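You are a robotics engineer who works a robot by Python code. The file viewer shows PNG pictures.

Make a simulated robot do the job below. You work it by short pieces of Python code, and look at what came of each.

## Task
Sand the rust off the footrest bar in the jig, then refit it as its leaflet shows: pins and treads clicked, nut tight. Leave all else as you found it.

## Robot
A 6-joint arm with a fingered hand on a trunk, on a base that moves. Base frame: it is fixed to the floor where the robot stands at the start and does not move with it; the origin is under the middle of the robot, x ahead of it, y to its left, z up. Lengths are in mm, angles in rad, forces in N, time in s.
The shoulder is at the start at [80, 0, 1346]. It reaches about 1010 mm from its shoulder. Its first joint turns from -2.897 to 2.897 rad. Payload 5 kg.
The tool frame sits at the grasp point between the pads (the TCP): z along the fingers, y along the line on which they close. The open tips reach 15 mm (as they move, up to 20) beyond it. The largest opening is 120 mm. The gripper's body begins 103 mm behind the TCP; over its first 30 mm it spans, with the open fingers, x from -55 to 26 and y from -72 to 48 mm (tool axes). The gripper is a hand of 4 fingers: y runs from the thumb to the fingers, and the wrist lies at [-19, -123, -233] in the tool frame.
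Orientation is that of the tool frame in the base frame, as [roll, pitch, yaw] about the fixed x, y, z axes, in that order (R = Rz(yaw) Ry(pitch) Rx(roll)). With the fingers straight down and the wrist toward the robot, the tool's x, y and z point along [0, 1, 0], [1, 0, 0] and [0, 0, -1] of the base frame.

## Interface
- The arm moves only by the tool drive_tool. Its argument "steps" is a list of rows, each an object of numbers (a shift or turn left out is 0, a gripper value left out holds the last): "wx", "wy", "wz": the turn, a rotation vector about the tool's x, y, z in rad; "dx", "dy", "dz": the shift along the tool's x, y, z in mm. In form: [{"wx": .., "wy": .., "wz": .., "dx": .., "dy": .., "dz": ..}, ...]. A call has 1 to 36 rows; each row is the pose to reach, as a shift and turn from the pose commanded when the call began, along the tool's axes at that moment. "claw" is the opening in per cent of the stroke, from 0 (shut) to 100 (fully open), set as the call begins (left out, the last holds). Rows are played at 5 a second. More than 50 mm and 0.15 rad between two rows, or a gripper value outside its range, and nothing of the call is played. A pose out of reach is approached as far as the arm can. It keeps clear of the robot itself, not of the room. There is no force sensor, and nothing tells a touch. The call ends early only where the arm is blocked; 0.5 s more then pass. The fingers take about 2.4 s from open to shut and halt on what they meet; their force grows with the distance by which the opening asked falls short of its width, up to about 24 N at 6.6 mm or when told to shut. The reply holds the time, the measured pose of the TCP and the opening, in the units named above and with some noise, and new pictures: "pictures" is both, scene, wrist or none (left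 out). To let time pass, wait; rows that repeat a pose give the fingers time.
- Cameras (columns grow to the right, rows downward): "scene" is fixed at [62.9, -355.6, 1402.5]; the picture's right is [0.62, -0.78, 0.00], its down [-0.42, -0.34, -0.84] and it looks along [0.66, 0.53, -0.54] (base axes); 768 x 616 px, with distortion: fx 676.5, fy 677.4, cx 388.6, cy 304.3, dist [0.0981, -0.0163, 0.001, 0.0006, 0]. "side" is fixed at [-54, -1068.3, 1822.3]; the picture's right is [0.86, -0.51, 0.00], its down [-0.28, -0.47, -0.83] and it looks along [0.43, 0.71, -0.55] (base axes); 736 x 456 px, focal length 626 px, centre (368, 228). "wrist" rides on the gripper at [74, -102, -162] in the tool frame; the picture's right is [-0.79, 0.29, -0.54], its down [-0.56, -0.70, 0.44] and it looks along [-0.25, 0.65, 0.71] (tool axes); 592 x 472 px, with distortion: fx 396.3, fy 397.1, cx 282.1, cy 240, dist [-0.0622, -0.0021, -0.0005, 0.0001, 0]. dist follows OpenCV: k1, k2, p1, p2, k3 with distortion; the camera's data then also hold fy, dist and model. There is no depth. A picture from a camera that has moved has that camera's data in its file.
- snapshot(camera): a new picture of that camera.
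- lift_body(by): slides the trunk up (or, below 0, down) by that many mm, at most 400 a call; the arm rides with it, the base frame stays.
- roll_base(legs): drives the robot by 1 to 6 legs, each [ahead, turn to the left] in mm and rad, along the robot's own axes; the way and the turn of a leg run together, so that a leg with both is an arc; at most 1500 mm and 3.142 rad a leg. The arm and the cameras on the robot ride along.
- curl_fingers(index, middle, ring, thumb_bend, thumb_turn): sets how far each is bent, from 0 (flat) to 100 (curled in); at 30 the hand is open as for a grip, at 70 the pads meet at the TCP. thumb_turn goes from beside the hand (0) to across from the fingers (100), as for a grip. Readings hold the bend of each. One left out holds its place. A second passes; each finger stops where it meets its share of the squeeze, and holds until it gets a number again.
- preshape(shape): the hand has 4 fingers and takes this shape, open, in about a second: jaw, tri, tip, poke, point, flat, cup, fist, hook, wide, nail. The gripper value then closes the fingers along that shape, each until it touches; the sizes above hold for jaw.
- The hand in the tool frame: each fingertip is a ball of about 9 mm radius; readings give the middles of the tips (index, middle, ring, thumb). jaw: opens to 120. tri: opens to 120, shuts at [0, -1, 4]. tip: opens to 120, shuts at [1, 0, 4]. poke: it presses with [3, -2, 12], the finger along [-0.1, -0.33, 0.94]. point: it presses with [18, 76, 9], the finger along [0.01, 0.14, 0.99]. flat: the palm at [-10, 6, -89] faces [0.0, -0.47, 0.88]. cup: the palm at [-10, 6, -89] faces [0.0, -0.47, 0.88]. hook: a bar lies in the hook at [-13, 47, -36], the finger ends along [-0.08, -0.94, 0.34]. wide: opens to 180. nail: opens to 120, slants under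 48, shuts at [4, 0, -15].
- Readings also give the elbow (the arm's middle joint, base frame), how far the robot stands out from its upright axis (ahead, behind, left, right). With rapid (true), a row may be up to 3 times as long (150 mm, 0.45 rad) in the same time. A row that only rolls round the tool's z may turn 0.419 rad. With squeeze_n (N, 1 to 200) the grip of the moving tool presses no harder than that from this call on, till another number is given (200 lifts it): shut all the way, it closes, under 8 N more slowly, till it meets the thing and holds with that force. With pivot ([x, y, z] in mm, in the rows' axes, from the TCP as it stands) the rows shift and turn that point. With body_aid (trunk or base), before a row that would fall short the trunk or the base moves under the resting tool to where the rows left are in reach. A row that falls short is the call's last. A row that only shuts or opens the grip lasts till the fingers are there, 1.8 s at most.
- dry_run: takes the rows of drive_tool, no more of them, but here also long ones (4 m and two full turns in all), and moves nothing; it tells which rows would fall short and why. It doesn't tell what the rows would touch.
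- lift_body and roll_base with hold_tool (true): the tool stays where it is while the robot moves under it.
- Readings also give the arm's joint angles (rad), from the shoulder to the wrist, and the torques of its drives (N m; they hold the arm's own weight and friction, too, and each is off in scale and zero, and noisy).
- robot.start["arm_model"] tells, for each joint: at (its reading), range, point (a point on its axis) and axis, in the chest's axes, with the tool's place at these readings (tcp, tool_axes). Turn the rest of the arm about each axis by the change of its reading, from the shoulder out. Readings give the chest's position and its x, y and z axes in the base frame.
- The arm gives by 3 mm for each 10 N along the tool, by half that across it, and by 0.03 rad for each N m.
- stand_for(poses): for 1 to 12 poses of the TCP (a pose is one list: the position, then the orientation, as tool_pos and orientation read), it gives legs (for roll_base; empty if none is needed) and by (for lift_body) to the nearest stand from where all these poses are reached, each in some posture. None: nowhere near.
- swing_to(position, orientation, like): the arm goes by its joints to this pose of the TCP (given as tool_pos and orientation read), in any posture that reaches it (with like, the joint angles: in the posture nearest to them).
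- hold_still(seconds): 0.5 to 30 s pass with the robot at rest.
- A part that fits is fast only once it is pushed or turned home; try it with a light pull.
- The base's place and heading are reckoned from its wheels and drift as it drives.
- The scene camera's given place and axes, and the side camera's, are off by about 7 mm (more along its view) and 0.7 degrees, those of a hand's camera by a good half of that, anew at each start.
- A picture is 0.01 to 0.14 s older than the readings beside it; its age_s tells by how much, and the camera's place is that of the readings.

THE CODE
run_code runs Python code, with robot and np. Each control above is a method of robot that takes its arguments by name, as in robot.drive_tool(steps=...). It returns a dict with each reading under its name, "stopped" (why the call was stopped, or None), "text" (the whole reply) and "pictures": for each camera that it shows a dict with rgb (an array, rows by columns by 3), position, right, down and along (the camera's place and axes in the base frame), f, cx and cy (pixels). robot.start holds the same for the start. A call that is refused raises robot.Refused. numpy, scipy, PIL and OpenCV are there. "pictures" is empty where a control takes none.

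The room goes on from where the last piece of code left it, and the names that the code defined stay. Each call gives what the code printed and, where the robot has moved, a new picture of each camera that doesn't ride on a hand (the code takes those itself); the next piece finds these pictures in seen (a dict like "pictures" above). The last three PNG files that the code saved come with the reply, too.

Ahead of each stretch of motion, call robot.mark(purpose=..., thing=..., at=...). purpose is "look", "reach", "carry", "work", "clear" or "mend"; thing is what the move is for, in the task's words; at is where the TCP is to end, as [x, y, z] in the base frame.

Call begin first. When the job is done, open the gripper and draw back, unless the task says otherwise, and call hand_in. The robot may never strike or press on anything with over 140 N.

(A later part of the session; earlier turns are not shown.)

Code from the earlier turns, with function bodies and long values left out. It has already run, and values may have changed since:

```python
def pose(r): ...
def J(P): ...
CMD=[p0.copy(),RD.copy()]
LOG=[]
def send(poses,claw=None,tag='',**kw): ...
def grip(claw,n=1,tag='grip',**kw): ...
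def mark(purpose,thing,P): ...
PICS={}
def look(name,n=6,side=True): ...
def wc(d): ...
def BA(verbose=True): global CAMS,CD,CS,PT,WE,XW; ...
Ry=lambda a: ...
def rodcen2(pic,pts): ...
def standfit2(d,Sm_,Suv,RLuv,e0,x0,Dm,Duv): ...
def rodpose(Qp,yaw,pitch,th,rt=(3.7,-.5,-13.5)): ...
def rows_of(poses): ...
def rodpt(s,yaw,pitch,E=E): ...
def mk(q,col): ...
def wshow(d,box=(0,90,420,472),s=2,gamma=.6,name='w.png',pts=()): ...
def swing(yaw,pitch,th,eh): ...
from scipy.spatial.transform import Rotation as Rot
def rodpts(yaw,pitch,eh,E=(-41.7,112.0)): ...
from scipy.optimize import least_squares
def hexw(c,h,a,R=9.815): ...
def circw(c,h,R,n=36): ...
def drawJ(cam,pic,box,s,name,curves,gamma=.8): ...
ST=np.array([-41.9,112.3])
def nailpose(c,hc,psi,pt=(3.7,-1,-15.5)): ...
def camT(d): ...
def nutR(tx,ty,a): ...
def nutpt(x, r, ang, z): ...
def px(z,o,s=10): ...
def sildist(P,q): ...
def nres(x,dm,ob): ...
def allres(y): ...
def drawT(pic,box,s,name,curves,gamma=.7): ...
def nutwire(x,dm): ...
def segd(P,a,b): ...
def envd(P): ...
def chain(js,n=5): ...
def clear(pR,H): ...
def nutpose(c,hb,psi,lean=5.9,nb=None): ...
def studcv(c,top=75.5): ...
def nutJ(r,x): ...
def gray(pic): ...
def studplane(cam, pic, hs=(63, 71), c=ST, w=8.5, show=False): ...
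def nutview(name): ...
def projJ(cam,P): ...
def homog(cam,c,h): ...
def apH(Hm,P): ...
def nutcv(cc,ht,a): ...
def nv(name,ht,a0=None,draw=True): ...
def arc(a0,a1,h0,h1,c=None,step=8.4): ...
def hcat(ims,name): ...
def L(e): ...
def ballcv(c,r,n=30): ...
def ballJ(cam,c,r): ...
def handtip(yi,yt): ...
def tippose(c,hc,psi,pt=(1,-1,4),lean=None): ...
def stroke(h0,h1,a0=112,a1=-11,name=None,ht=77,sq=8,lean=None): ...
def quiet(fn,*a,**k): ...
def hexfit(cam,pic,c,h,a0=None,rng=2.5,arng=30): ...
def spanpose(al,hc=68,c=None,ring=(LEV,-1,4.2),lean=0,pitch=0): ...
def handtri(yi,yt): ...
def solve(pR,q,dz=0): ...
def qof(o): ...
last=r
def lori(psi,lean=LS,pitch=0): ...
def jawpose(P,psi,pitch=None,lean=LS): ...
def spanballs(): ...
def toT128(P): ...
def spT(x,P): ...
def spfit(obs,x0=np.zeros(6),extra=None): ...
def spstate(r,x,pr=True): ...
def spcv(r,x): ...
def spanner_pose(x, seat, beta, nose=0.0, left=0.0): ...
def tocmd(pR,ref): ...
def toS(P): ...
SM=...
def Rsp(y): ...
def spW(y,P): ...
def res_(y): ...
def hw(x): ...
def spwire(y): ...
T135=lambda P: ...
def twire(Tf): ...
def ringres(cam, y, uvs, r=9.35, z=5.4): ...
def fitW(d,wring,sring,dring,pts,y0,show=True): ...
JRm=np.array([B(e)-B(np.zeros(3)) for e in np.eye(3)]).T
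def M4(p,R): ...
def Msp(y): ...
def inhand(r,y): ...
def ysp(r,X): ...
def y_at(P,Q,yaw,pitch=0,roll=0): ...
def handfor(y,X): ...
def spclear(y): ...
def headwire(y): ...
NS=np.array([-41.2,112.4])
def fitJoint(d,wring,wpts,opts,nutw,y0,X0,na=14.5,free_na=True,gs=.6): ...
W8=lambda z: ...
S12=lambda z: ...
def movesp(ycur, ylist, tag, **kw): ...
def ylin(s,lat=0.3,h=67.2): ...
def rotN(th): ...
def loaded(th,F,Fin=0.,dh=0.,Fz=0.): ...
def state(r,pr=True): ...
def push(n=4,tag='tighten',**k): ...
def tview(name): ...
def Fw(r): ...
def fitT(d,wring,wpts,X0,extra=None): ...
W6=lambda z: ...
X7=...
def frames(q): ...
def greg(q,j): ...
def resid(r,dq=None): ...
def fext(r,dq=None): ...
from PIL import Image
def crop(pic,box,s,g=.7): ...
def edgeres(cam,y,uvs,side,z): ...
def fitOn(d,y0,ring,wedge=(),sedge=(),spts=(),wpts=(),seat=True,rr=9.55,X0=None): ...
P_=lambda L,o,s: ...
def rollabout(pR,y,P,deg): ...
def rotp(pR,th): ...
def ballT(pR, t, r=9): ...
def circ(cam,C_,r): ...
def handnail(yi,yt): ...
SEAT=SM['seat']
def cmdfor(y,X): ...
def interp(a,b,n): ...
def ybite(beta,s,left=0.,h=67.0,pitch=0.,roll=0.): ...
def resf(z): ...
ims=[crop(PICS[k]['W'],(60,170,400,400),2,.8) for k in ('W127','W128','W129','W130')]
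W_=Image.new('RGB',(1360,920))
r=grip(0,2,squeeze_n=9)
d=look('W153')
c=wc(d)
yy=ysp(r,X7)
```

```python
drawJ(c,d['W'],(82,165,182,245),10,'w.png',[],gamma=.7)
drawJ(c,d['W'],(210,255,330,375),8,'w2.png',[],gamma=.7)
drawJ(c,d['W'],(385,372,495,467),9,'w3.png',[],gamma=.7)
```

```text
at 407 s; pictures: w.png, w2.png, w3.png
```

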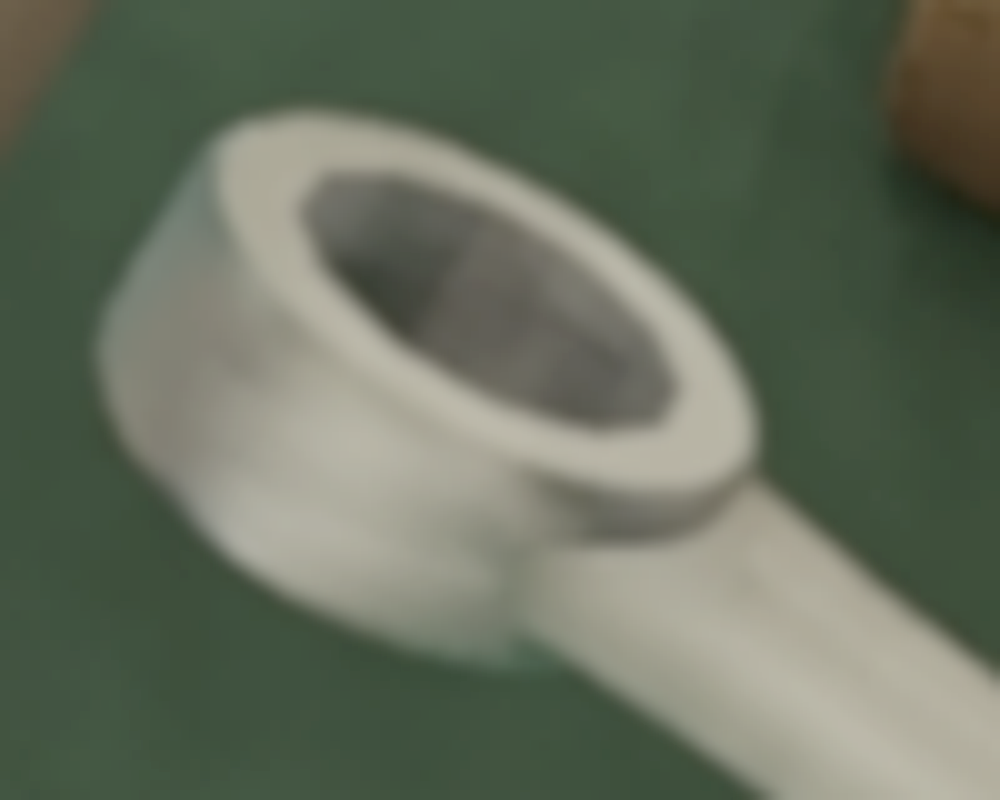

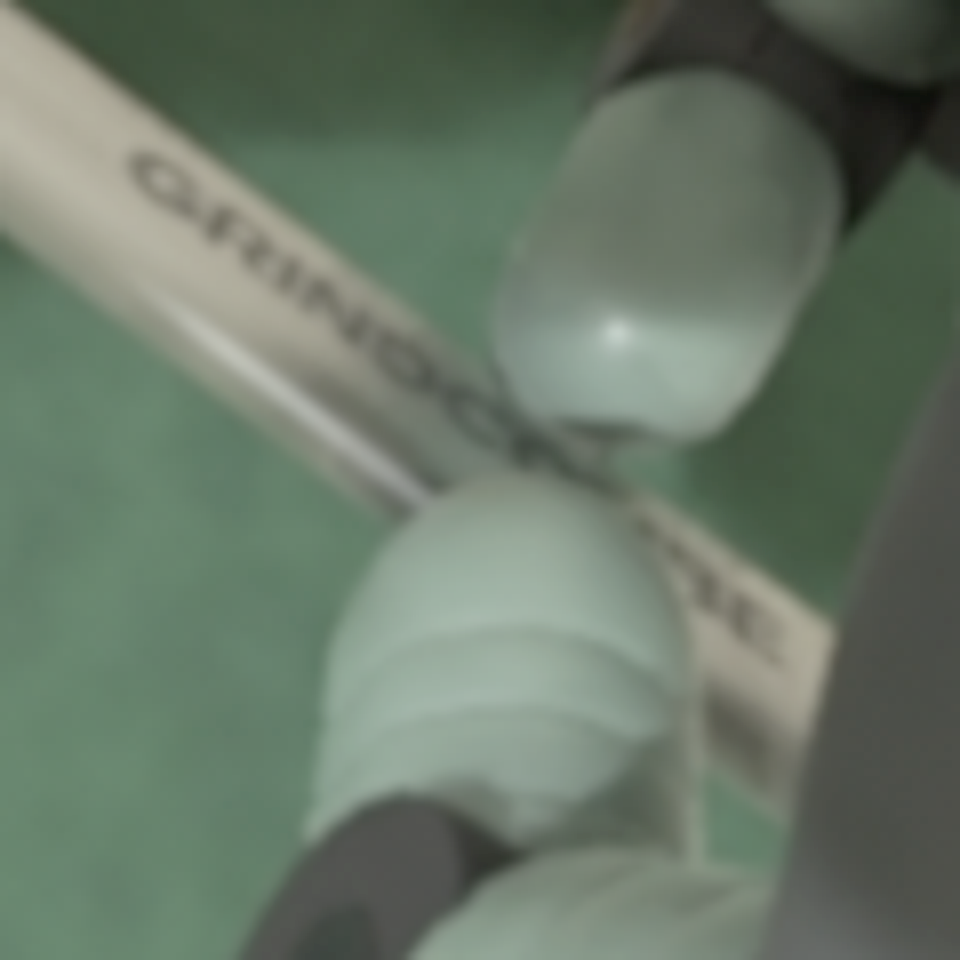

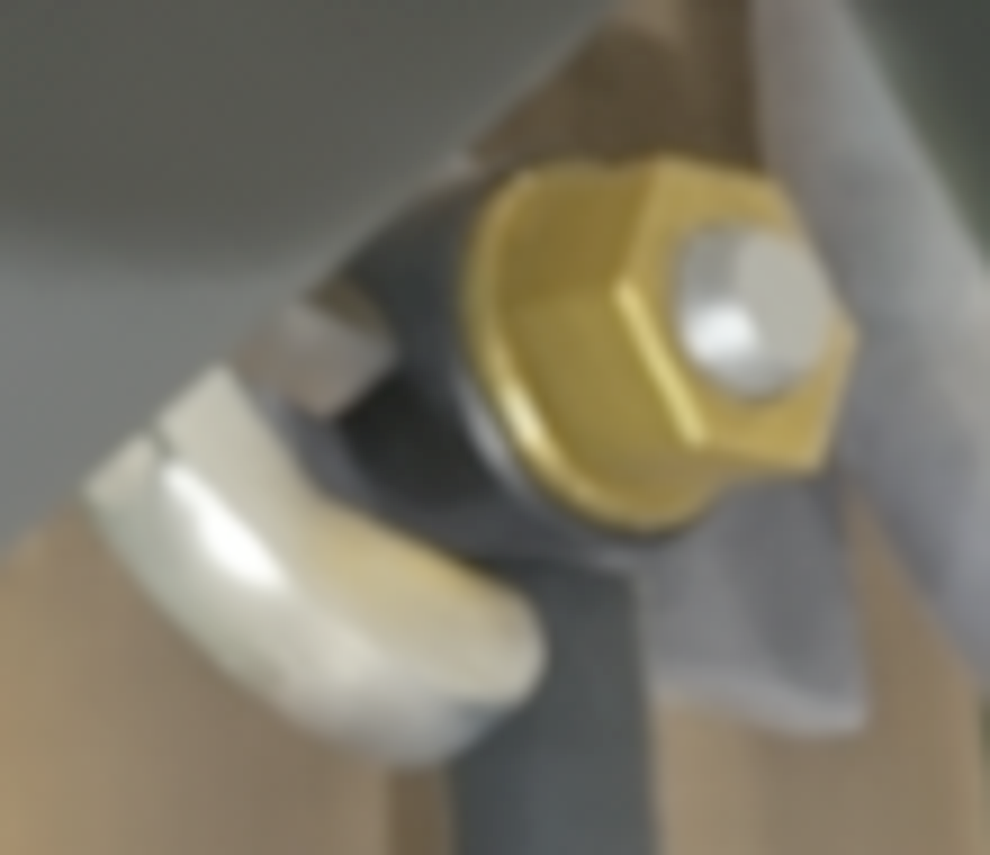

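```python
def fitFree(d,y0,ring,wpts=(),opts=(),wedge=(),rr=9.5,sr=.3):
    c=wc(d)
    def resf(z):
        y=z[:6]; e=z[6:9]; yw=y.copy(); yw[:3]-=e
        o=list(ringres(c,yw,ring,r=rr)/sr)
        for P,uv,s in wpts: o+=list((projJ(c,np.array([spW(yw,P)]))[0]-uv)/s)
        for cm,P,uv,s in opts: o+=list((projJ(cm,np.array([spW(y,P)]))[0]-uv)/s)
        for uvs,sd,zz in wedge: o+=list(edgeres(c,yw,uvs,sd,zz)/1.0)
        o+=list(e/.9); return o
    s_=least_squares(resf,np.r_[y0,0,0,0]); z=s_.x; print('y,e',z.round(1),'sd',np.sqrt(np.diag(np.linalg.inv(s_.jac.T@s_.jac))).round(2)); print('res',np.round(s_.fun,1))
    y=z[:6]; yw=y.copy(); yw[:3]-=z[6:9]; X=inhand(d['r'],yw); Xi=np.linalg.inv(X); ft=d['r']['fingertips']
    print('seat',spW(y,SEAT).round(1),'index',(Xi@np.r_[ft[0],1])[:3].round(1),'thumb',(Xi@np.r_[ft[3],1])[:3].round(1)); print(X.round(2))
    return y,yw,X
ring=P_([(298,212),(325,178),(395,172),(490,208),(580,270),(650,335),(680,385),(665,420),(598,436),(500,410),(405,345),(330,268)],(82,165),10)
y0=yy.copy(); y0[5]=-35; y0[3]=-17; y0[1]+=12
y13,yw13,X13=fitFree(d,y0,ring,wpts=[(SM['Bt'],px((548,640),(385,372),9),1.5),(SM['At'],px((398,352),(385,372),9),1.5)],
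   opts=[(CD,(0,0,0),px((162,314),(295,205),11),.6),(CD,(200.9,-4.4,0),px((978,324),(295,205),11),.8),(CS,(200.9,-4.4,0),px((828,308),(325,280),9),.8)],
   wedge=[(P_([(30,5),(300,222),(820,620)],(210,255),8),1,2.0),(P_([(10,240),(300,468),(770,812)],(210,255),8),-1,-2.0)])
print('At',spW(y13,SM['At']).round(1),np.linalg.norm(spW(y13,SM['At'])[:2]-NS).round(1),'Bt',spW(y13,SM['Bt']).round(1),spclear(y13))
drawJ(c,d['W'],(40,130,592,472),1.9,'w2.png',spwire(yw13),gamma=.8)
drawJ(CS,d['S'],(325,280,430,345),9,'s.png',spwire(y13),gamma=.7)
```

```text
y,e [-246.6  155.3   75.3  -17.8    3.7  -33.1    0.1   -0.5   -0.3] sd [0.7  1.38 1.7  0.42 0.59 0.53 0.72 0.77 0.74]
res [ 0.3 -0.4  0.8  0.3 -1.5 -0.3  0.6 -0.8 -0.2  1.4 -1.  -1.4 -1.  -1.5  0.6  2.6  0.6 -0.8 -0.2 -0.2 -0.7  0.2 -2.3 -1.1 -0.2  1.   1.8  0.6  0.1 -0.5 -0.3]
seat [-70.7  99.1  63.3] index [87.9  8.5 12.7] thumb [ 90.6 -16.1   2. ]
[[-0.99 -0.15 -0.02 94.01]
 [-0.14  0.85  0.5  10.59]
 [-0.06  0.5  -0.86 -1.93]
 [ 0.    0.    0.    1.  ]]
At [-56.9 106.6  59.4] 16.8 Bt [-55.9  92.3  67.8] (5.3, 'plate', 50.4)
at 407 s; pictures: w2.png, s.png
```

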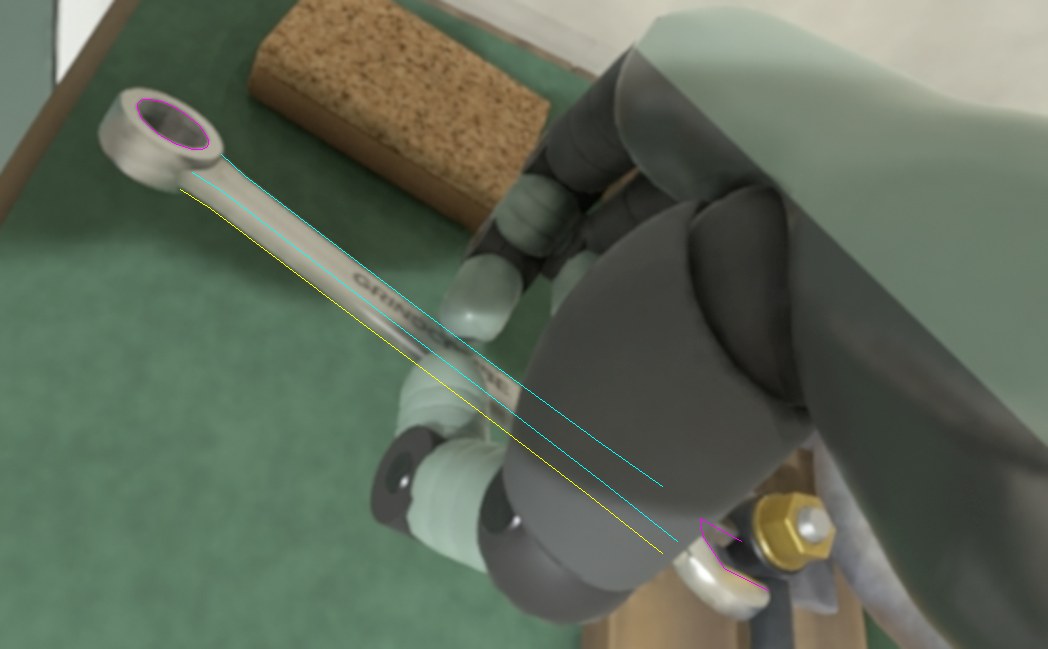

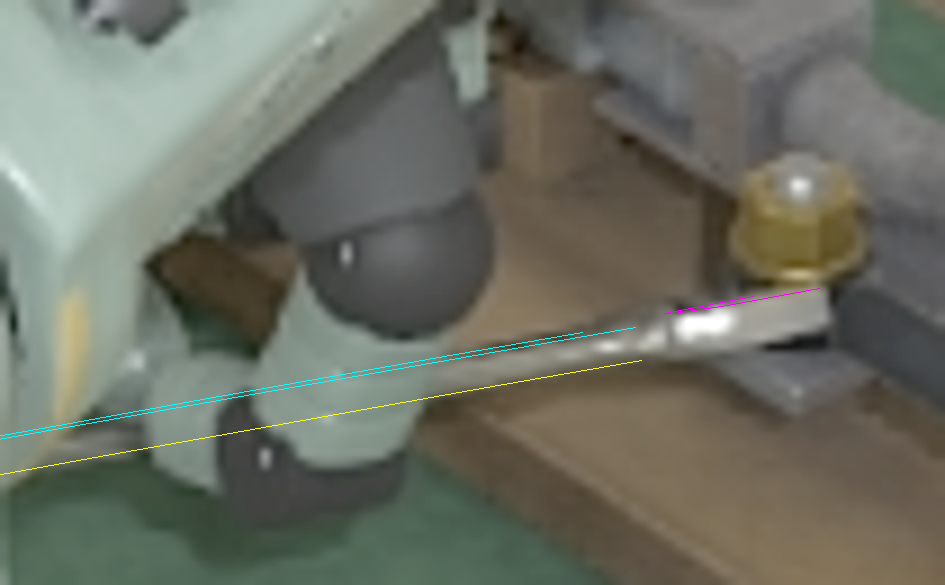

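```python
hc,ha,hs=hexfit(c,d['W'],NS,71.5,35,arng=15); print('wrist',hc.round(1),round(ha,1),hs)
hc2,ha2,hs2=hexfit(CS,PICS['W152']['S'],ST,71.5,35,arng=15); print('scene',hc2.round(1),round(ha2,1),hs2)
dd=PICS['W152']; hc3,ha3,hs3=hexfit(wc(dd),dd['W'],NS,71.5,35,arng=15); print('wrist152',hc3.round(1),round(ha3,1),hs3)
drawJ(c,d['W'],(425,377,495,447),14,'w3.png',nutcv(hc,71.5,ha),gamma=.7)
H=handnail(12,-15)
for b,s in ((5,25),(5,0),(-10,0),(-25,0),(-40,0),(-55,0),(-62,0)):
    pR=cmdfor(ybite(b,s),X13); q=solve(pR,last['joint angles'],0)
    print(b,s,J(pR[0]).round(1),clear(pR,H),robot.dry_run(steps=rows_of([pR]))['text'].split('\n')[0][:100],q)
```

```text
wrist [-40.8 112.9] 34.5 296.5547258839163
scene [-41.1 112.5] 28.2 152.3730494413636
wrist152 [-40.8 112.8] 34.7 297.02920659791795
5 25 [-153.9  129.    61.6] (72.4, 'plate', 'rDIP') every row is in reach (array([ 0.09,  0.43,  0.  ,  0.98,  1.19, -1.42, -1.7 ]), np.float64(2.9349712633352114e-13))
5 0 [-129.   131.1   61.6] (55.1, 'plate', 'rDIP') every row is in reach (array([ 0.09,  0.52,  0.  ,  0.83,  1.2 , -1.4 , -1.76]), np.float64(2.6551532597008883e-13))
-10 0 [-120.9  153.5   61.6] (55.2, 'plate', 'rDIP') every row is in reach (array([ 0.03,  0.36,  0.  ,  1.1 ,  1.19, -1.14, -1.54]), np.float64(1.0120941784926435e-11))
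-25 0 [-107.4  172.9   61.6] (53.3, 'plate', 'rDIP') every row is in reach (array([-0.06,  0.26,  0.  ,  1.24,  1.09, -0.84, -1.31]), np.float64(1.0082872232354191e-12))
-40 0 [-89.3 188.3  61.6] (48.9, 'clevis', 'rPIP') every row is in reach (array([-0.18,  0.21,  0.  ,  1.3 ,  0.83, -0.53, -0.95]), np.float64(2.6945619637493486e-13))
-55 0 [-67.8 198.4  61.6] (36.7, 'pin', 'rPIP') every row is in reach (array([-0.3 ,  0.23,  0.  ,  1.28,  0.1 , -0.34, -0.13]), np.float64(7.744451458170414e-13))
-62 0 [-57.1 201.1  61.6] (27.9, 'tread', 'iDIP') every row is in reach (array([-0.35,  0.26,  0.  ,  1.24, -0.37, -0.35,  0.38]), np.float64(3.377633854873276e-13))
at 407 s; pictures: scene, side, w3.png
```

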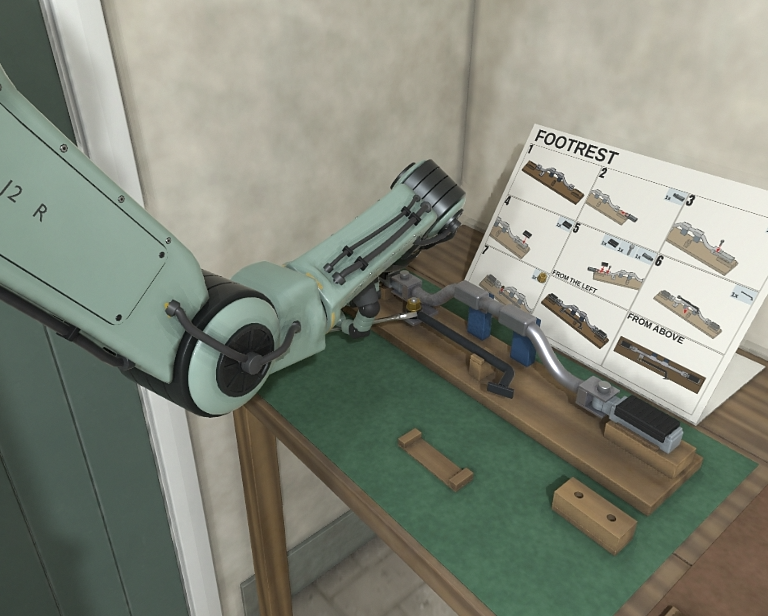

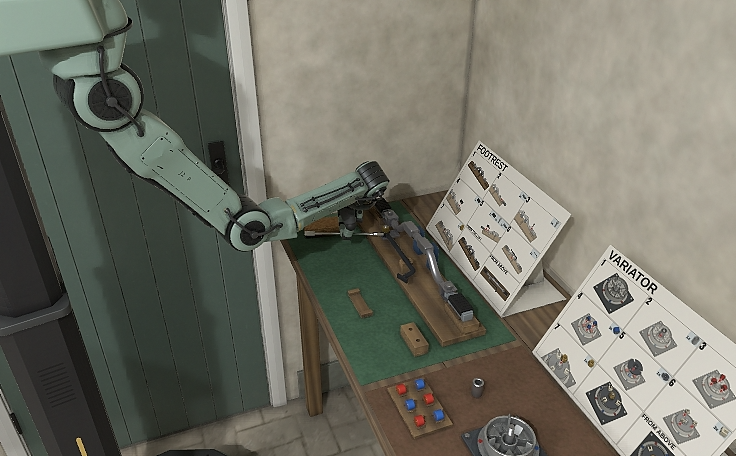

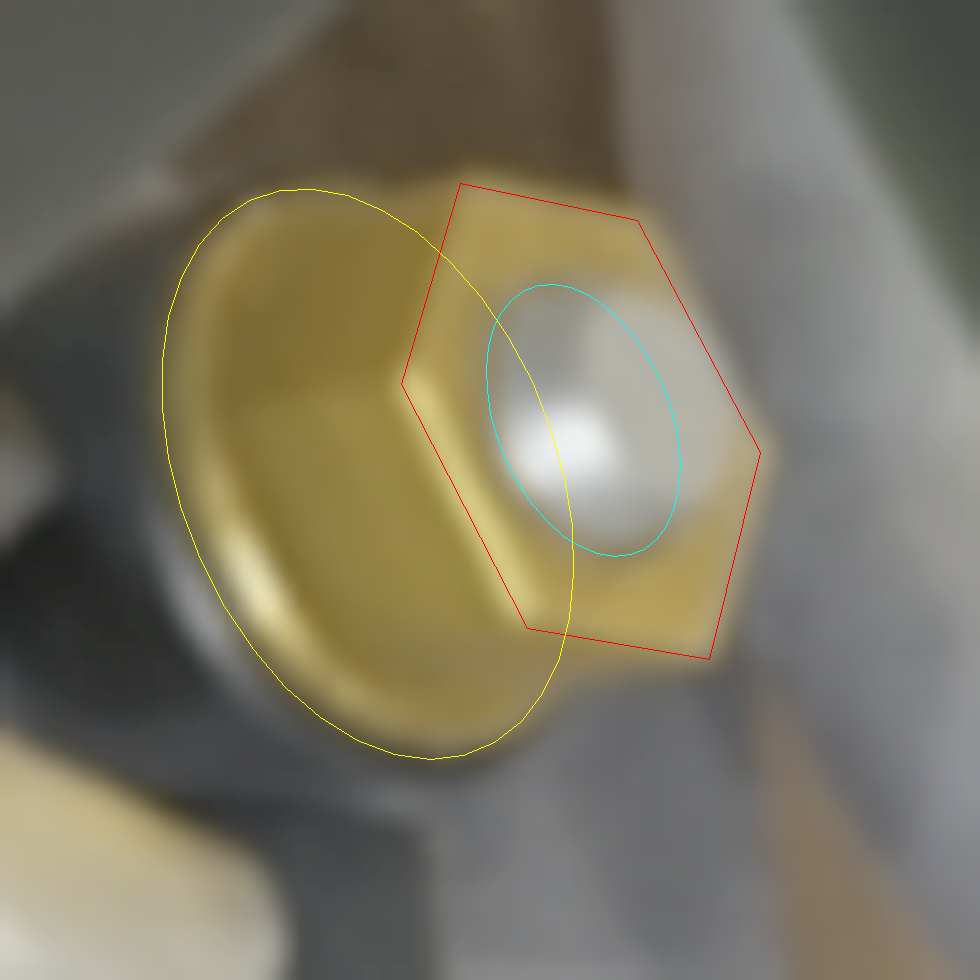

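```python
OFF=JRm@np.array([-1.3,0.4,0.3])
tg=cmdfor(ybite(4.5,23),X13)
ps=interp((CMD[0],CMD[1]),tg,6)
bul=[3,6,7,6,3,0]
ps=[(p_+JRm@np.array([-b_,0,b_*.3]),R_) for (p_,R_),b_ in zip(ps,bul)]
for p_,R_ in ps:
    M=M4(p_+OFF,R_)@X13; y_=np.r_[J(M[:3,3]),Rot.from_matrix(JRm.T@M[:3,:3]).as_euler('ZYX',degrees=True)]
    print(J(p_).round(1),spW(y_,SM['At']).round(1),np.linalg.norm(spW(y_,SM['At'])[:2]-NS).round(1),spclear(y_))
t_=robot.dry_run(steps=rows_of(ps))['text']; assert t_.startswith('every')
mark('work','nut',J(ps[-1][0]))
qprev=np.array(last['joint angles'])
r=send(ps,None,'line up'); print(r['fingertips'],r['gripper_width'],fext(r,np.array(r['joint angles'])-qprev))
d=look('W154'); c=wc(d); yy=ysp(r,X13); print(yy.round(1),spW(yy,SEAT).round(1))
drawJ(c,d['W'],(82,165,182,245),10,'w.png',spwire(yy),gamma=.7)
drawJ(c,d['W'],(375,372,485,467),9,'w3.png',headwire(yy)+nutcv(NS,71.5,34.5),gamma=.7)
drawJ(CD,d['D'],(300,205,400,250),11,'d.png',spwire(yy),gamma=.8)
```

```text
[-157.7  129.    62.3] [-58.7 109.5  61.5] 17.7 (7.9, 'plate', 52.7)
[-160.1  129.3   63.3] [-60.6 111.9  64. ] 19.4 (10.8, 'plate', 55.4)
[-160.4  129.5   63.6] [-60.7 114.2  66.1] 19.6 (11.8, 'rod', 57.8)
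[-158.7  129.8   63.3] [-58.8 116.3  67.8] 18.0 (10.8, 'rod', 59.9)
[-155.1  130.    62.5] [-55.1 118.2  69.1] 15.0 (8.6, 'rod', 61.6)
[-151.4  130.3   61.6] [-51.4 119.9  70.5] 12.7 (6.7, 'rod', 61.6)
line up t 408.2 J [-152.68  129.54   61.01] psi 89.2 err [-1.25 -0.77 -0.61] rot(mrad) [-3.  -0.1  6.9] w 6.9 stop None
[[5.2, 11.9, -13.1], [-10.8, -3.1, -69.2], [-32.7, -5.3, -78.6], [5.9, -17.2, -17.1]] 6.9 [-0.4 -0.3  2. ]
[-246.6  139.9   66.4   -9.7    0.2    0.1] [-64.2 108.9  65.7]
at 408 s; pictures: scene, side, w.png, w3.png, d.png
```

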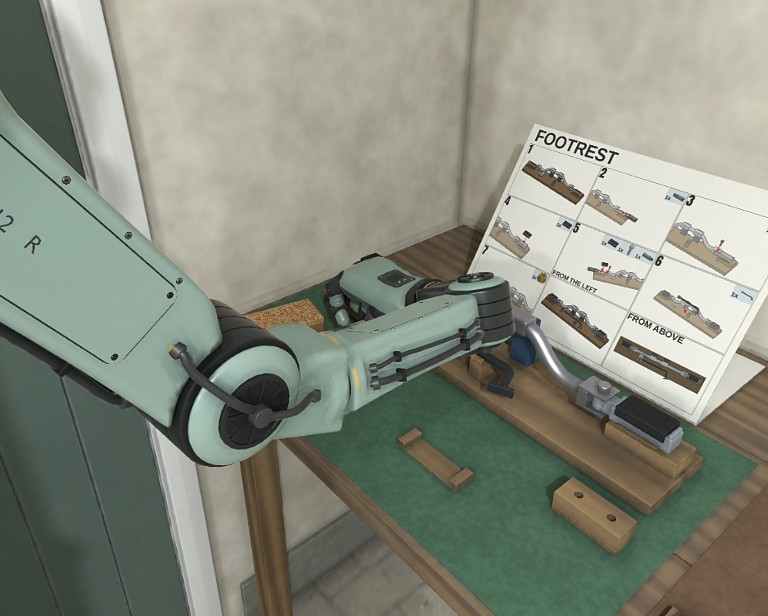

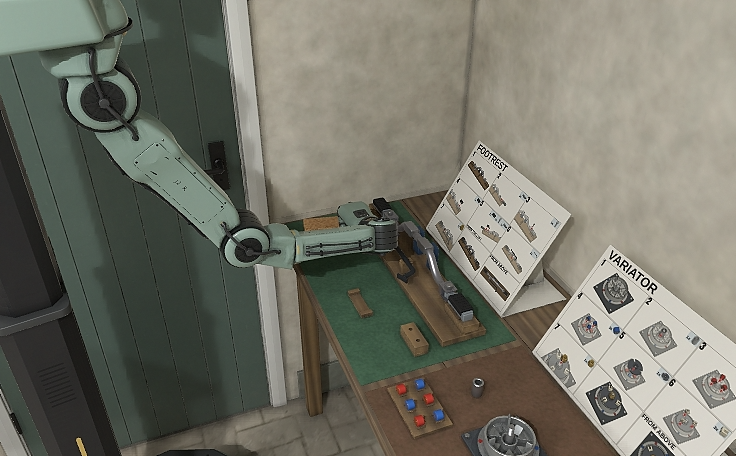

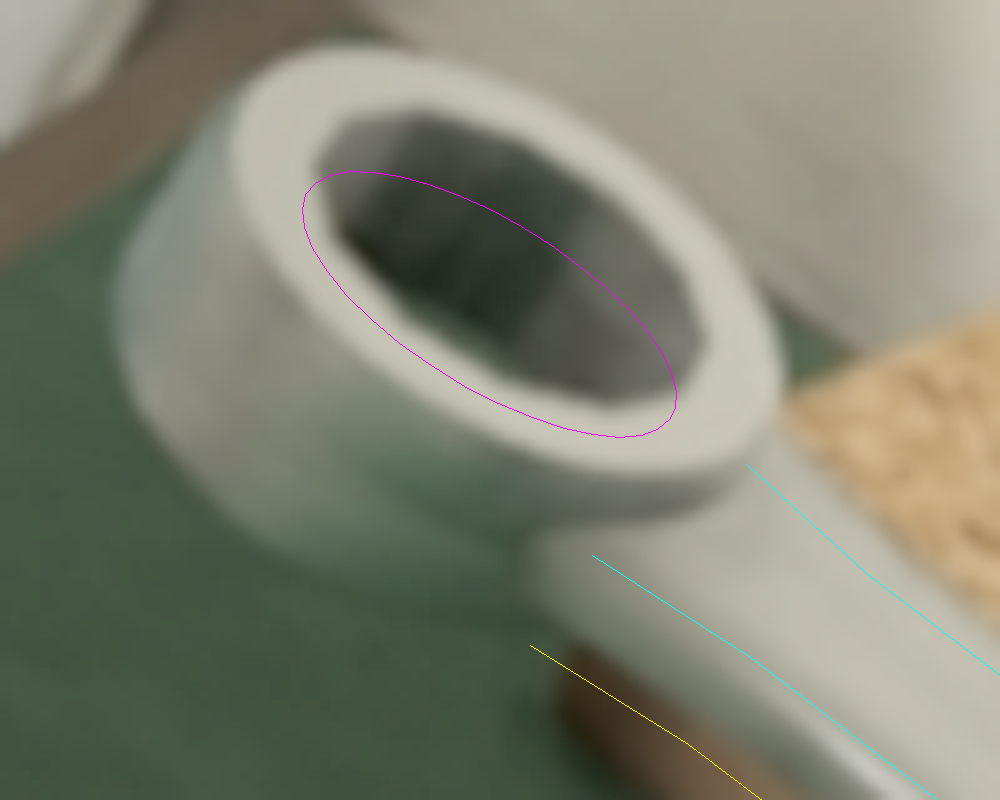

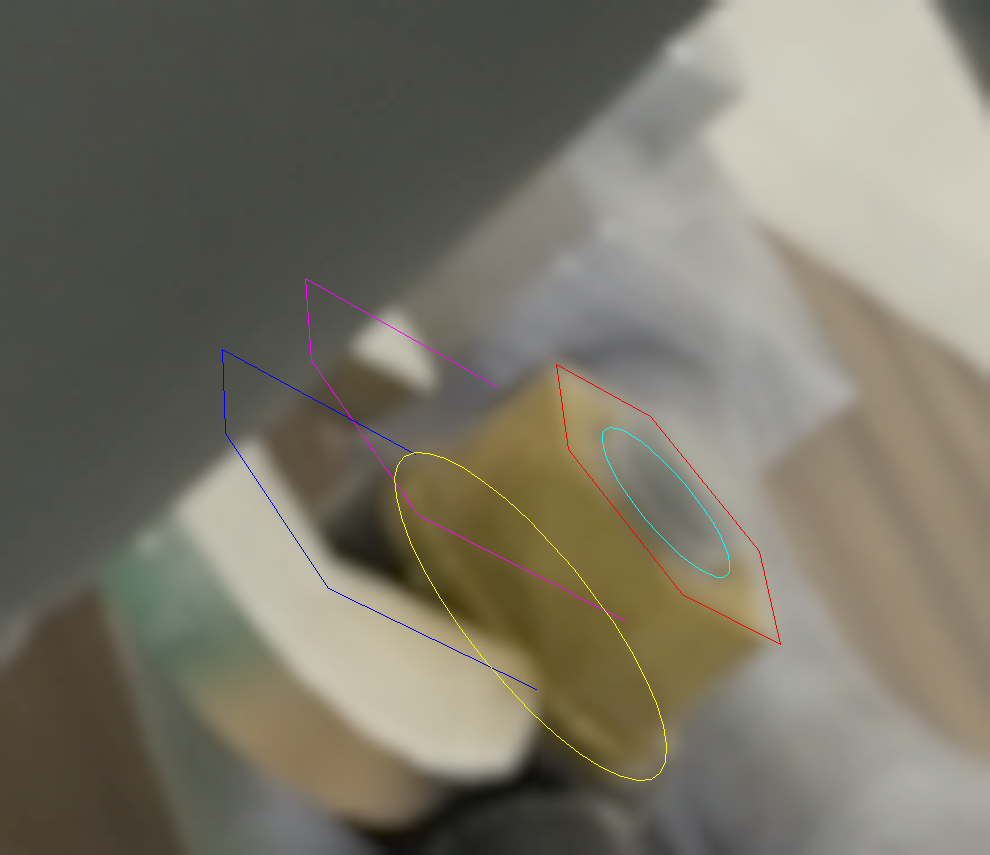

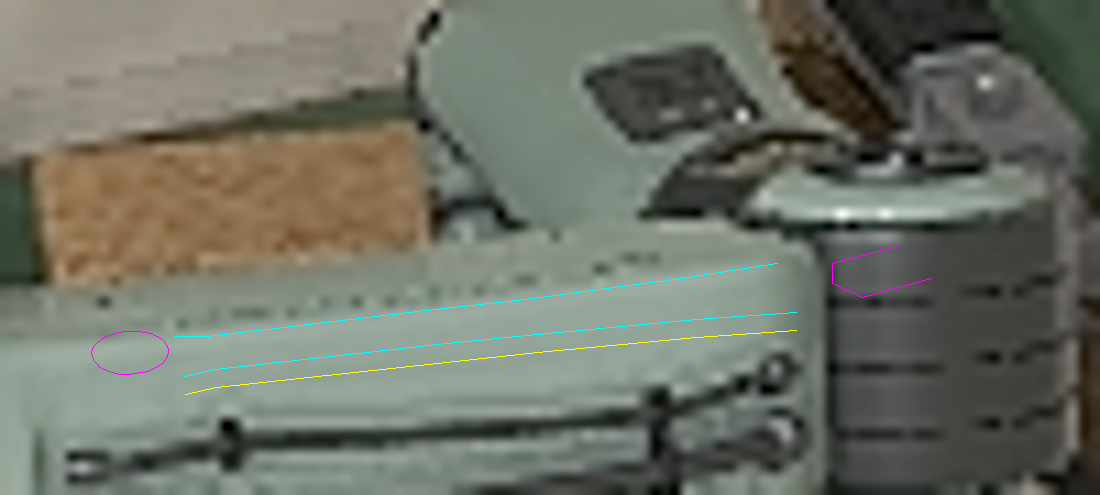

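```python
drawJ(c,d['W'],(210,255,330,375),8,'w2.png',spwire(yy),gamma=.7)
ring=P_([(312,170),(345,120),(418,107),(520,140),(612,200),(682,272),(708,342),(682,392),(610,408),(505,378),(405,310),(335,232)],(82,165),10)
o3=(375,372)
wp=[('At',px((437,388),o3,9),1.0),('Bt',px((535,668),o3,9),1.0),('Bq',px((328,555),o3,9),1.0)]
nw=P_([(556,362),(780,645)],o3,9)
for gs in (.6,1.5):
    y14,yw14,e14,a14=fitJoint(d,ring,wp,[],nw,yy,X13,na=34.5,free_na=False,gs=gs)
    X14=inhand(r,yw14); Xi=np.linalg.inv(X14); ft=r['fingertips']; print('index',(Xi@np.r_[ft[0],1])[:3].round(1),'thumb',(Xi@np.r_[ft[3],1])[:3].round(1))
drawJ(c,d['W'],(375,372,485,467),9,'w3.png',headwire(yw14)+nutcv(NS-e14[:2],71.5-e14[2],34.5),gamma=.7)
drawJ(c,d['W'],(210,255,330,375),8,'w2.png',spwire(yw14),gamma=.7)
```

```text
y [-246.7  137.    70.6   -8.     3.1    7.8] e [ 0. -0. -0.] nut angle 34.5 sd [0.77 1.14 0.58 0.38 0.19 0.5  0.76 0.62 0.42 0.99]
res [ 1.2  0.3  0.5 -0.4 -0.7  0.7  0.9  0.3  0.3  0.1 -0.8  0.3 -0.1  1.4 -0.3 -1.6  0.6  0.1  0.   0.2 -0.  -0.2  0.  -0.  -0.  -0.  -0.1 -0.7  0. ]
seat [-63.7 111.5  60.5] along -22.5 left 1.4 beta 5.9
index [87.8 10.3 11.1] thumb [ 91.  -18.    3.7]
y [-246.7  136.5   70.8   -7.8    3.2    7.6] e [ 0. -0. -0.] nut angle 34.5 sd [0.77 1.52 0.71 0.5  0.24 0.56 0.76 0.62 0.42 0.99]
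res [ 1.1  0.2  0.4 -0.5 -0.7  0.7  0.8  0.2  0.2  0.  -0.8  0.3 -0.2  1.4 -0.3 -1.6  0.8  0.3  0.   0.2 -0.  -0.2  0.  -0.  -0.  -0.  -0.2 -0.4 -0.1]
seat [-63.6 111.5  60.5] along -22.4 left 1.5 beta 6.1
index [87.7 10.5 11. ] thumb [ 90.9 -17.8   3.6]
at 408 s; pictures: w3.png, w2.png
```

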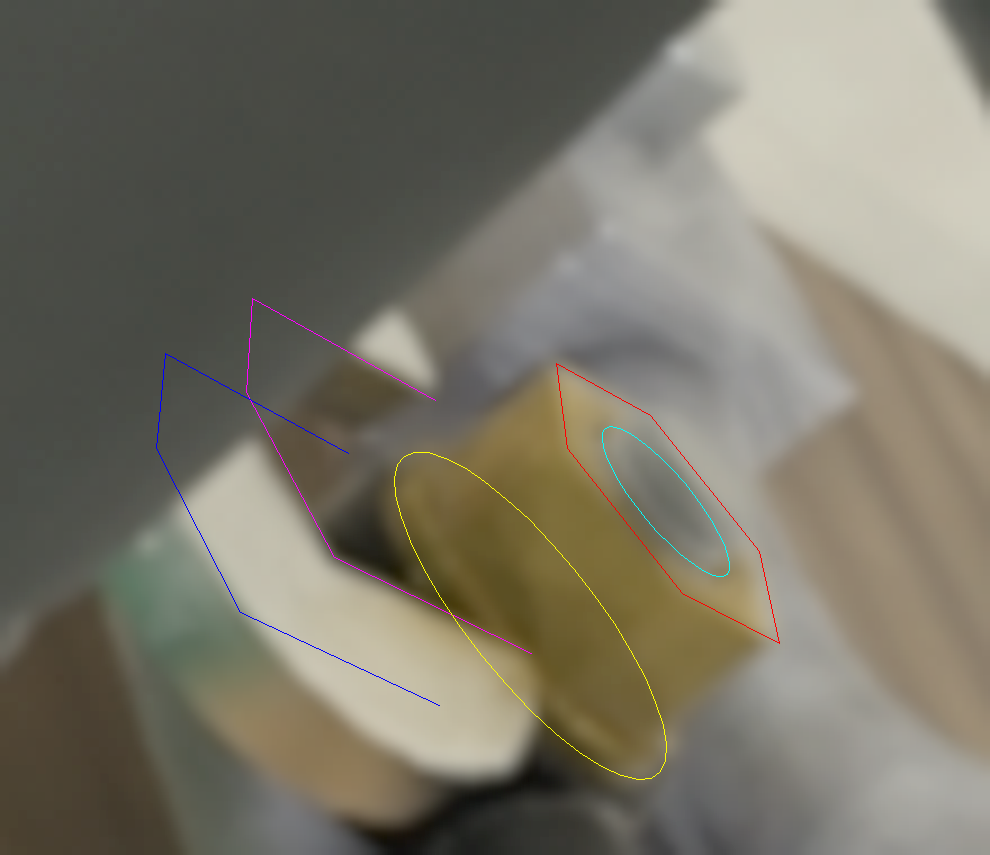

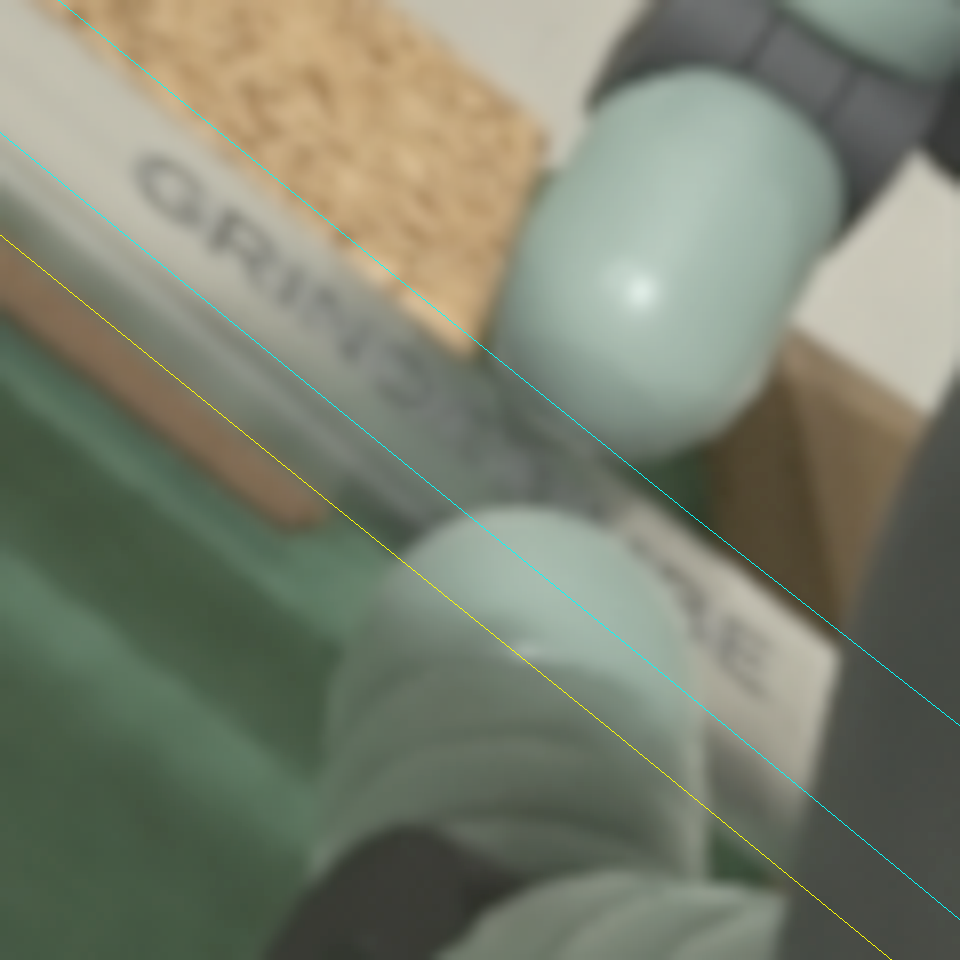

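```python
X14=inhand(r,yw14)
yT=ybite(4.5,24,h=67.3)
ym=ybite(5.2,25.5,left=.7,h=64,pitch=1.5,roll=4)
qprev=np.array(last['joint angles'])
mark('work','nut',J(cmdfor(yT,X14)[0]))
r=movesp(y14,[ym,yT],'line up'); print(r['fingertips'],r['gripper_width'],fext(r,np.array(r['joint angles'])-qprev))
d=look('W155'); c=wc(d); yy=ysp(r,X14); print(yy.round(1),spW(yy,SEAT).round(1))
drawJ(c,d['W'],(82,160,182,240),10,'w.png',spwire(yy),gamma=.7)
drawJ(c,d['W'],(375,372,485,467),9,'w3.png',headwire(yy)+nutcv(NS,71.5,34.5),gamma=.7)
drawJ(CS,d['S'],(345,270,440,335),10,'s.png',spwire(yy),gamma=.7)
```

```text
line up t 409.1 J [-154.17  131.12   63.91] psi 89.2 err [-1.78 -0.    1.34] rot(mrad) [-7.4  3.1  2.6] w 6.4 stop None
[[5.5, 11.1, -14.2], [-10.8, -3.1, -69.2], [-32.7, -5.3, -78.6], [4.5, -17.8, -15.3]] 6.4 [ 0.  -2.3  1.2]
[-248.3  140.8   69.4   -9.1    0.1    0.2] [-65.6 111.8  69. ]
at 409 s; pictures: scene, side, w.png, w3.png, s.png
```

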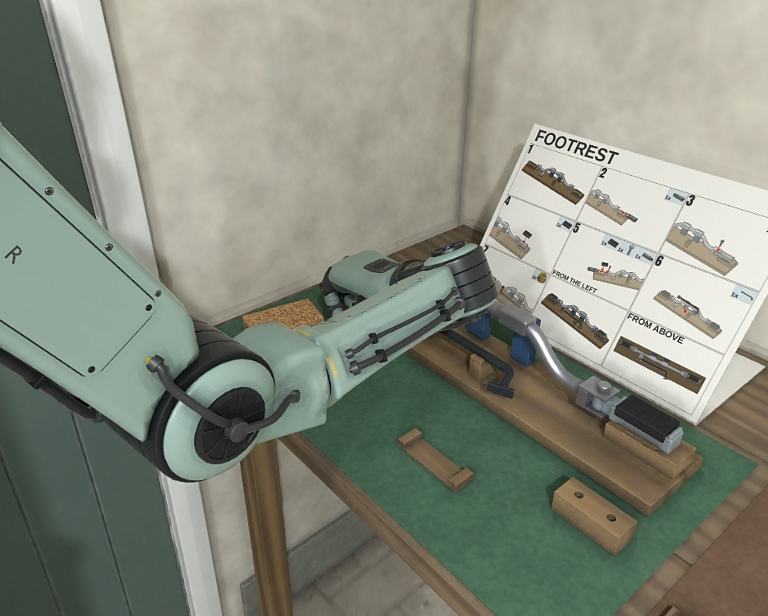

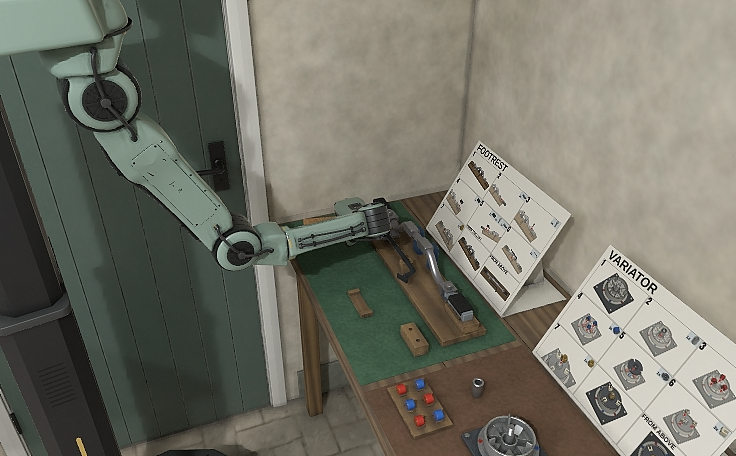

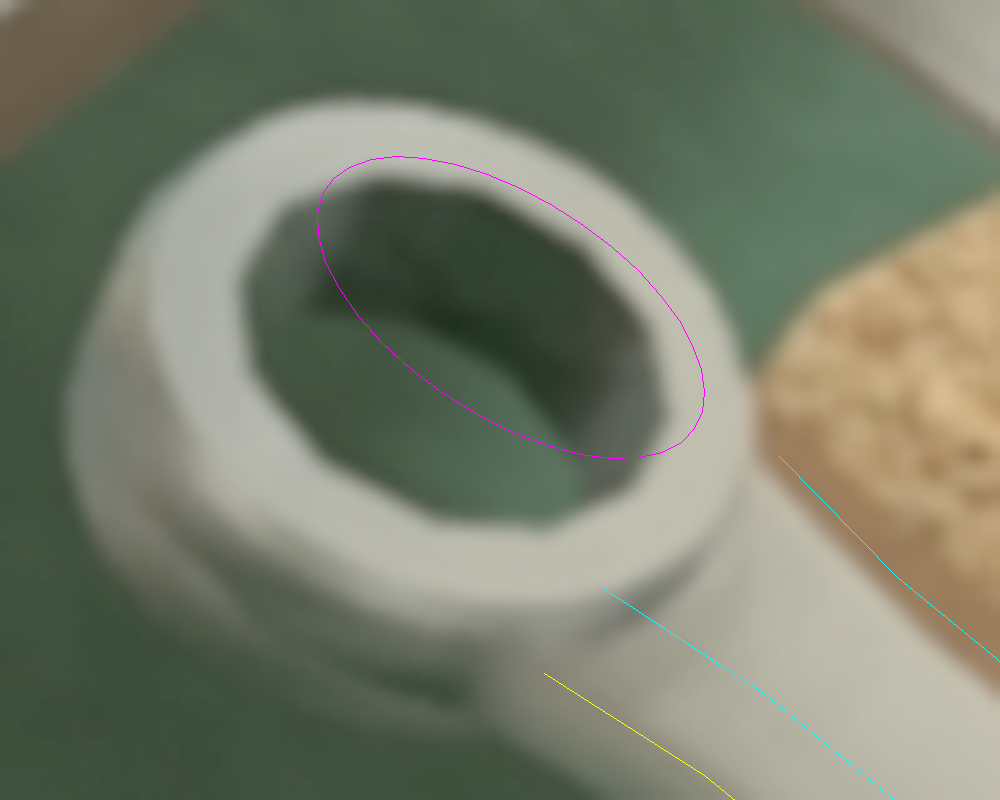

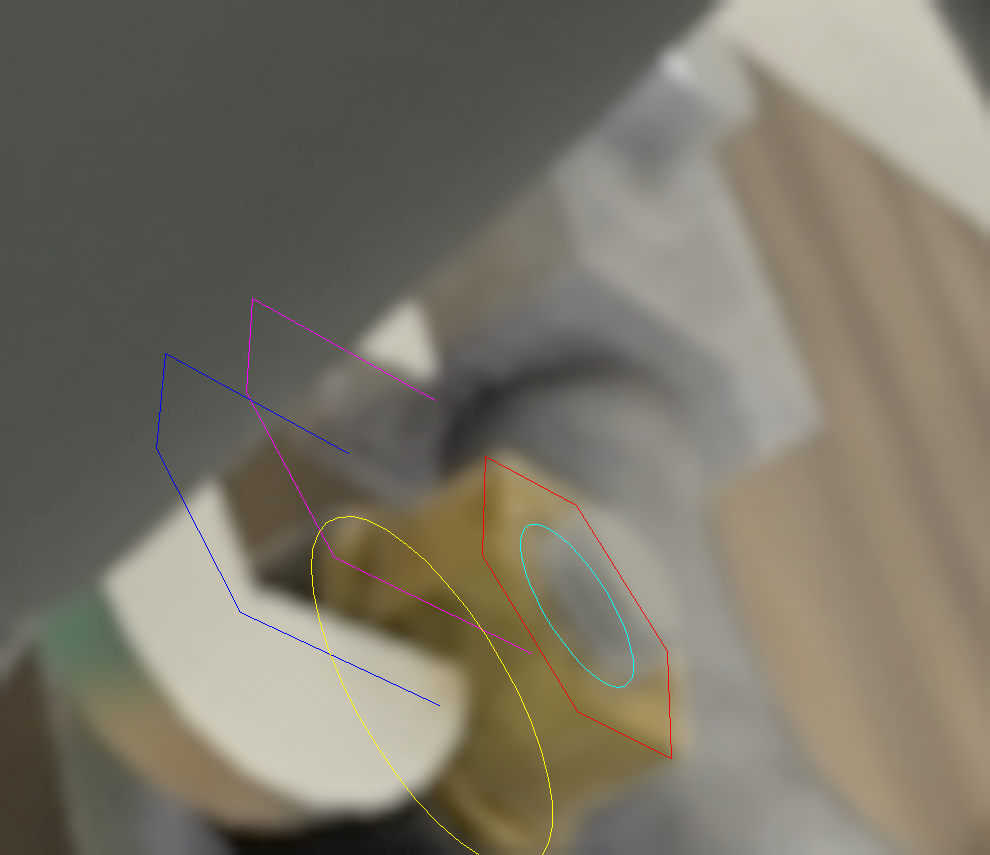

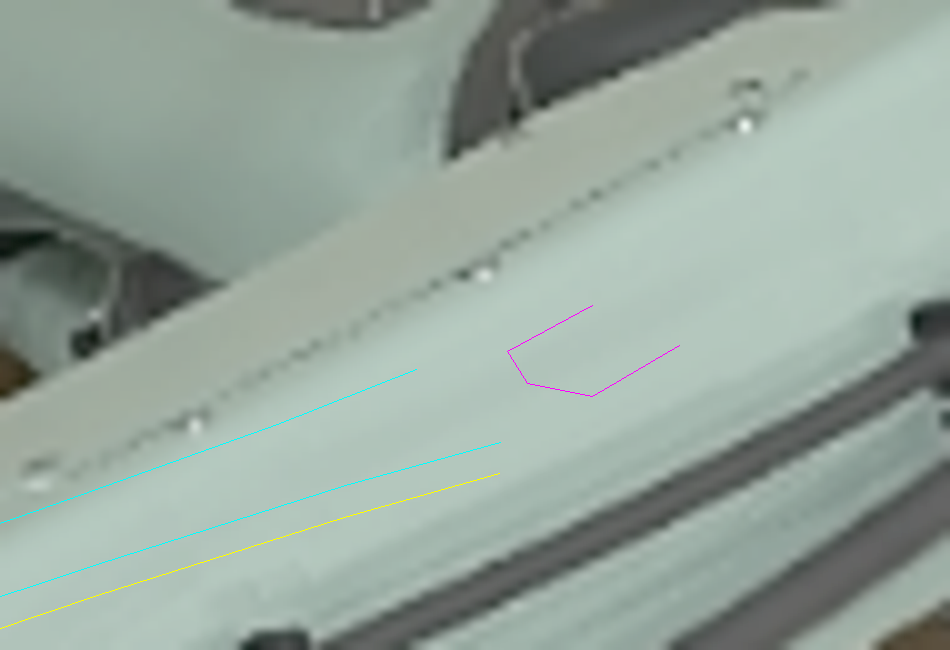

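```python
ring=P_([(240,288),(283,212),(378,178),(478,192),(575,245),(648,325),(668,410),(637,490),(548,530),(432,520),(325,460),(253,372)],(82,160),10)
wp=[('At',px((438,378),o3,9),1.0),('Bt',px((468,668),o3,9),1.0),('Bq',px((250,585),o3,9),1.0)]
nw=P_([(500,452),(688,757)],o3,9)
for gs in (1.5,3):
    y15,yw15,e15,a15=fitJoint(d,ring,wp,[],nw,yy,X14,na=34.5,free_na=False,gs=gs)
    X15=inhand(r,yw15); Xi=np.linalg.inv(X15); ft=r['fingertips']; print('index',(Xi@np.r_[ft[0],1])[:3].round(1),'thumb',(Xi@np.r_[ft[3],1])[:3].round(1))
print(X15.round(2))
drawJ(c,d['W'],(375,372,485,467),9,'w3.png',headwire(yw15)+nutcv(NS-e15[:2],71.5-e15[2],34.5),gamma=.7)
drawJ(c,d['W'],(210,255,330,375),8,'w2.png',spwire(yw15),gamma=.7)
```

```text
y [-249.1  137.3   68.3   -7.3    0.9   17.4] e [-0.4  0.1 -0.8] nut angle 34.5 sd [0.79 1.41 0.9  0.45 0.29 1.02 0.78 0.56 0.47 0.98]
res [ 0.4  0.4  0.1 -0.3 -0.6  0.4  0.3  0.7 -0.1 -0.2 -0.5  0.3 -0.6  0.8 -0.  -0.6  0.9 -0.2 -0.1  0.3 -0.3 -0.2 -0.4  0.1 -0.8 -0.   0.1 -1.   0.8]
seat [-65.6 114.1  65.4] along -24.0 left 4.6 beta 6.6
index [87.5 13.6  9.7] thumb [ 91.7 -15.    8.1]
y [-249.1  137.3   68.3   -7.3    0.9   17.4] e [-0.4  0.1 -0.8] nut angle 34.5 sd [0.79 1.55 0.97 0.49 0.32 1.07 0.78 0.56 0.47 0.98]
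res [ 0.4  0.4  0.1 -0.3 -0.6  0.4  0.3  0.7 -0.1 -0.2 -0.5  0.3 -0.7  0.8 -0.1 -0.6  0.9 -0.1 -0.1  0.3 -0.3 -0.2 -0.4  0.1 -0.8 -0.   0.1 -0.5  0.4]
seat [-65.6 114.1  65.4] along -24.0 left 4.5 beta 6.6
index [87.5 13.6  9.7] thumb [ 91.7 -15.    8.1]
[[-0.99 -0.11 -0.04 94.27]
 [-0.11  0.99  0.09  6.48]
 [ 0.03  0.1  -0.99 -8.64]
 [ 0.    0.    0.    1.  ]]
at 409 s; pictures: w3.png, w2.png
```

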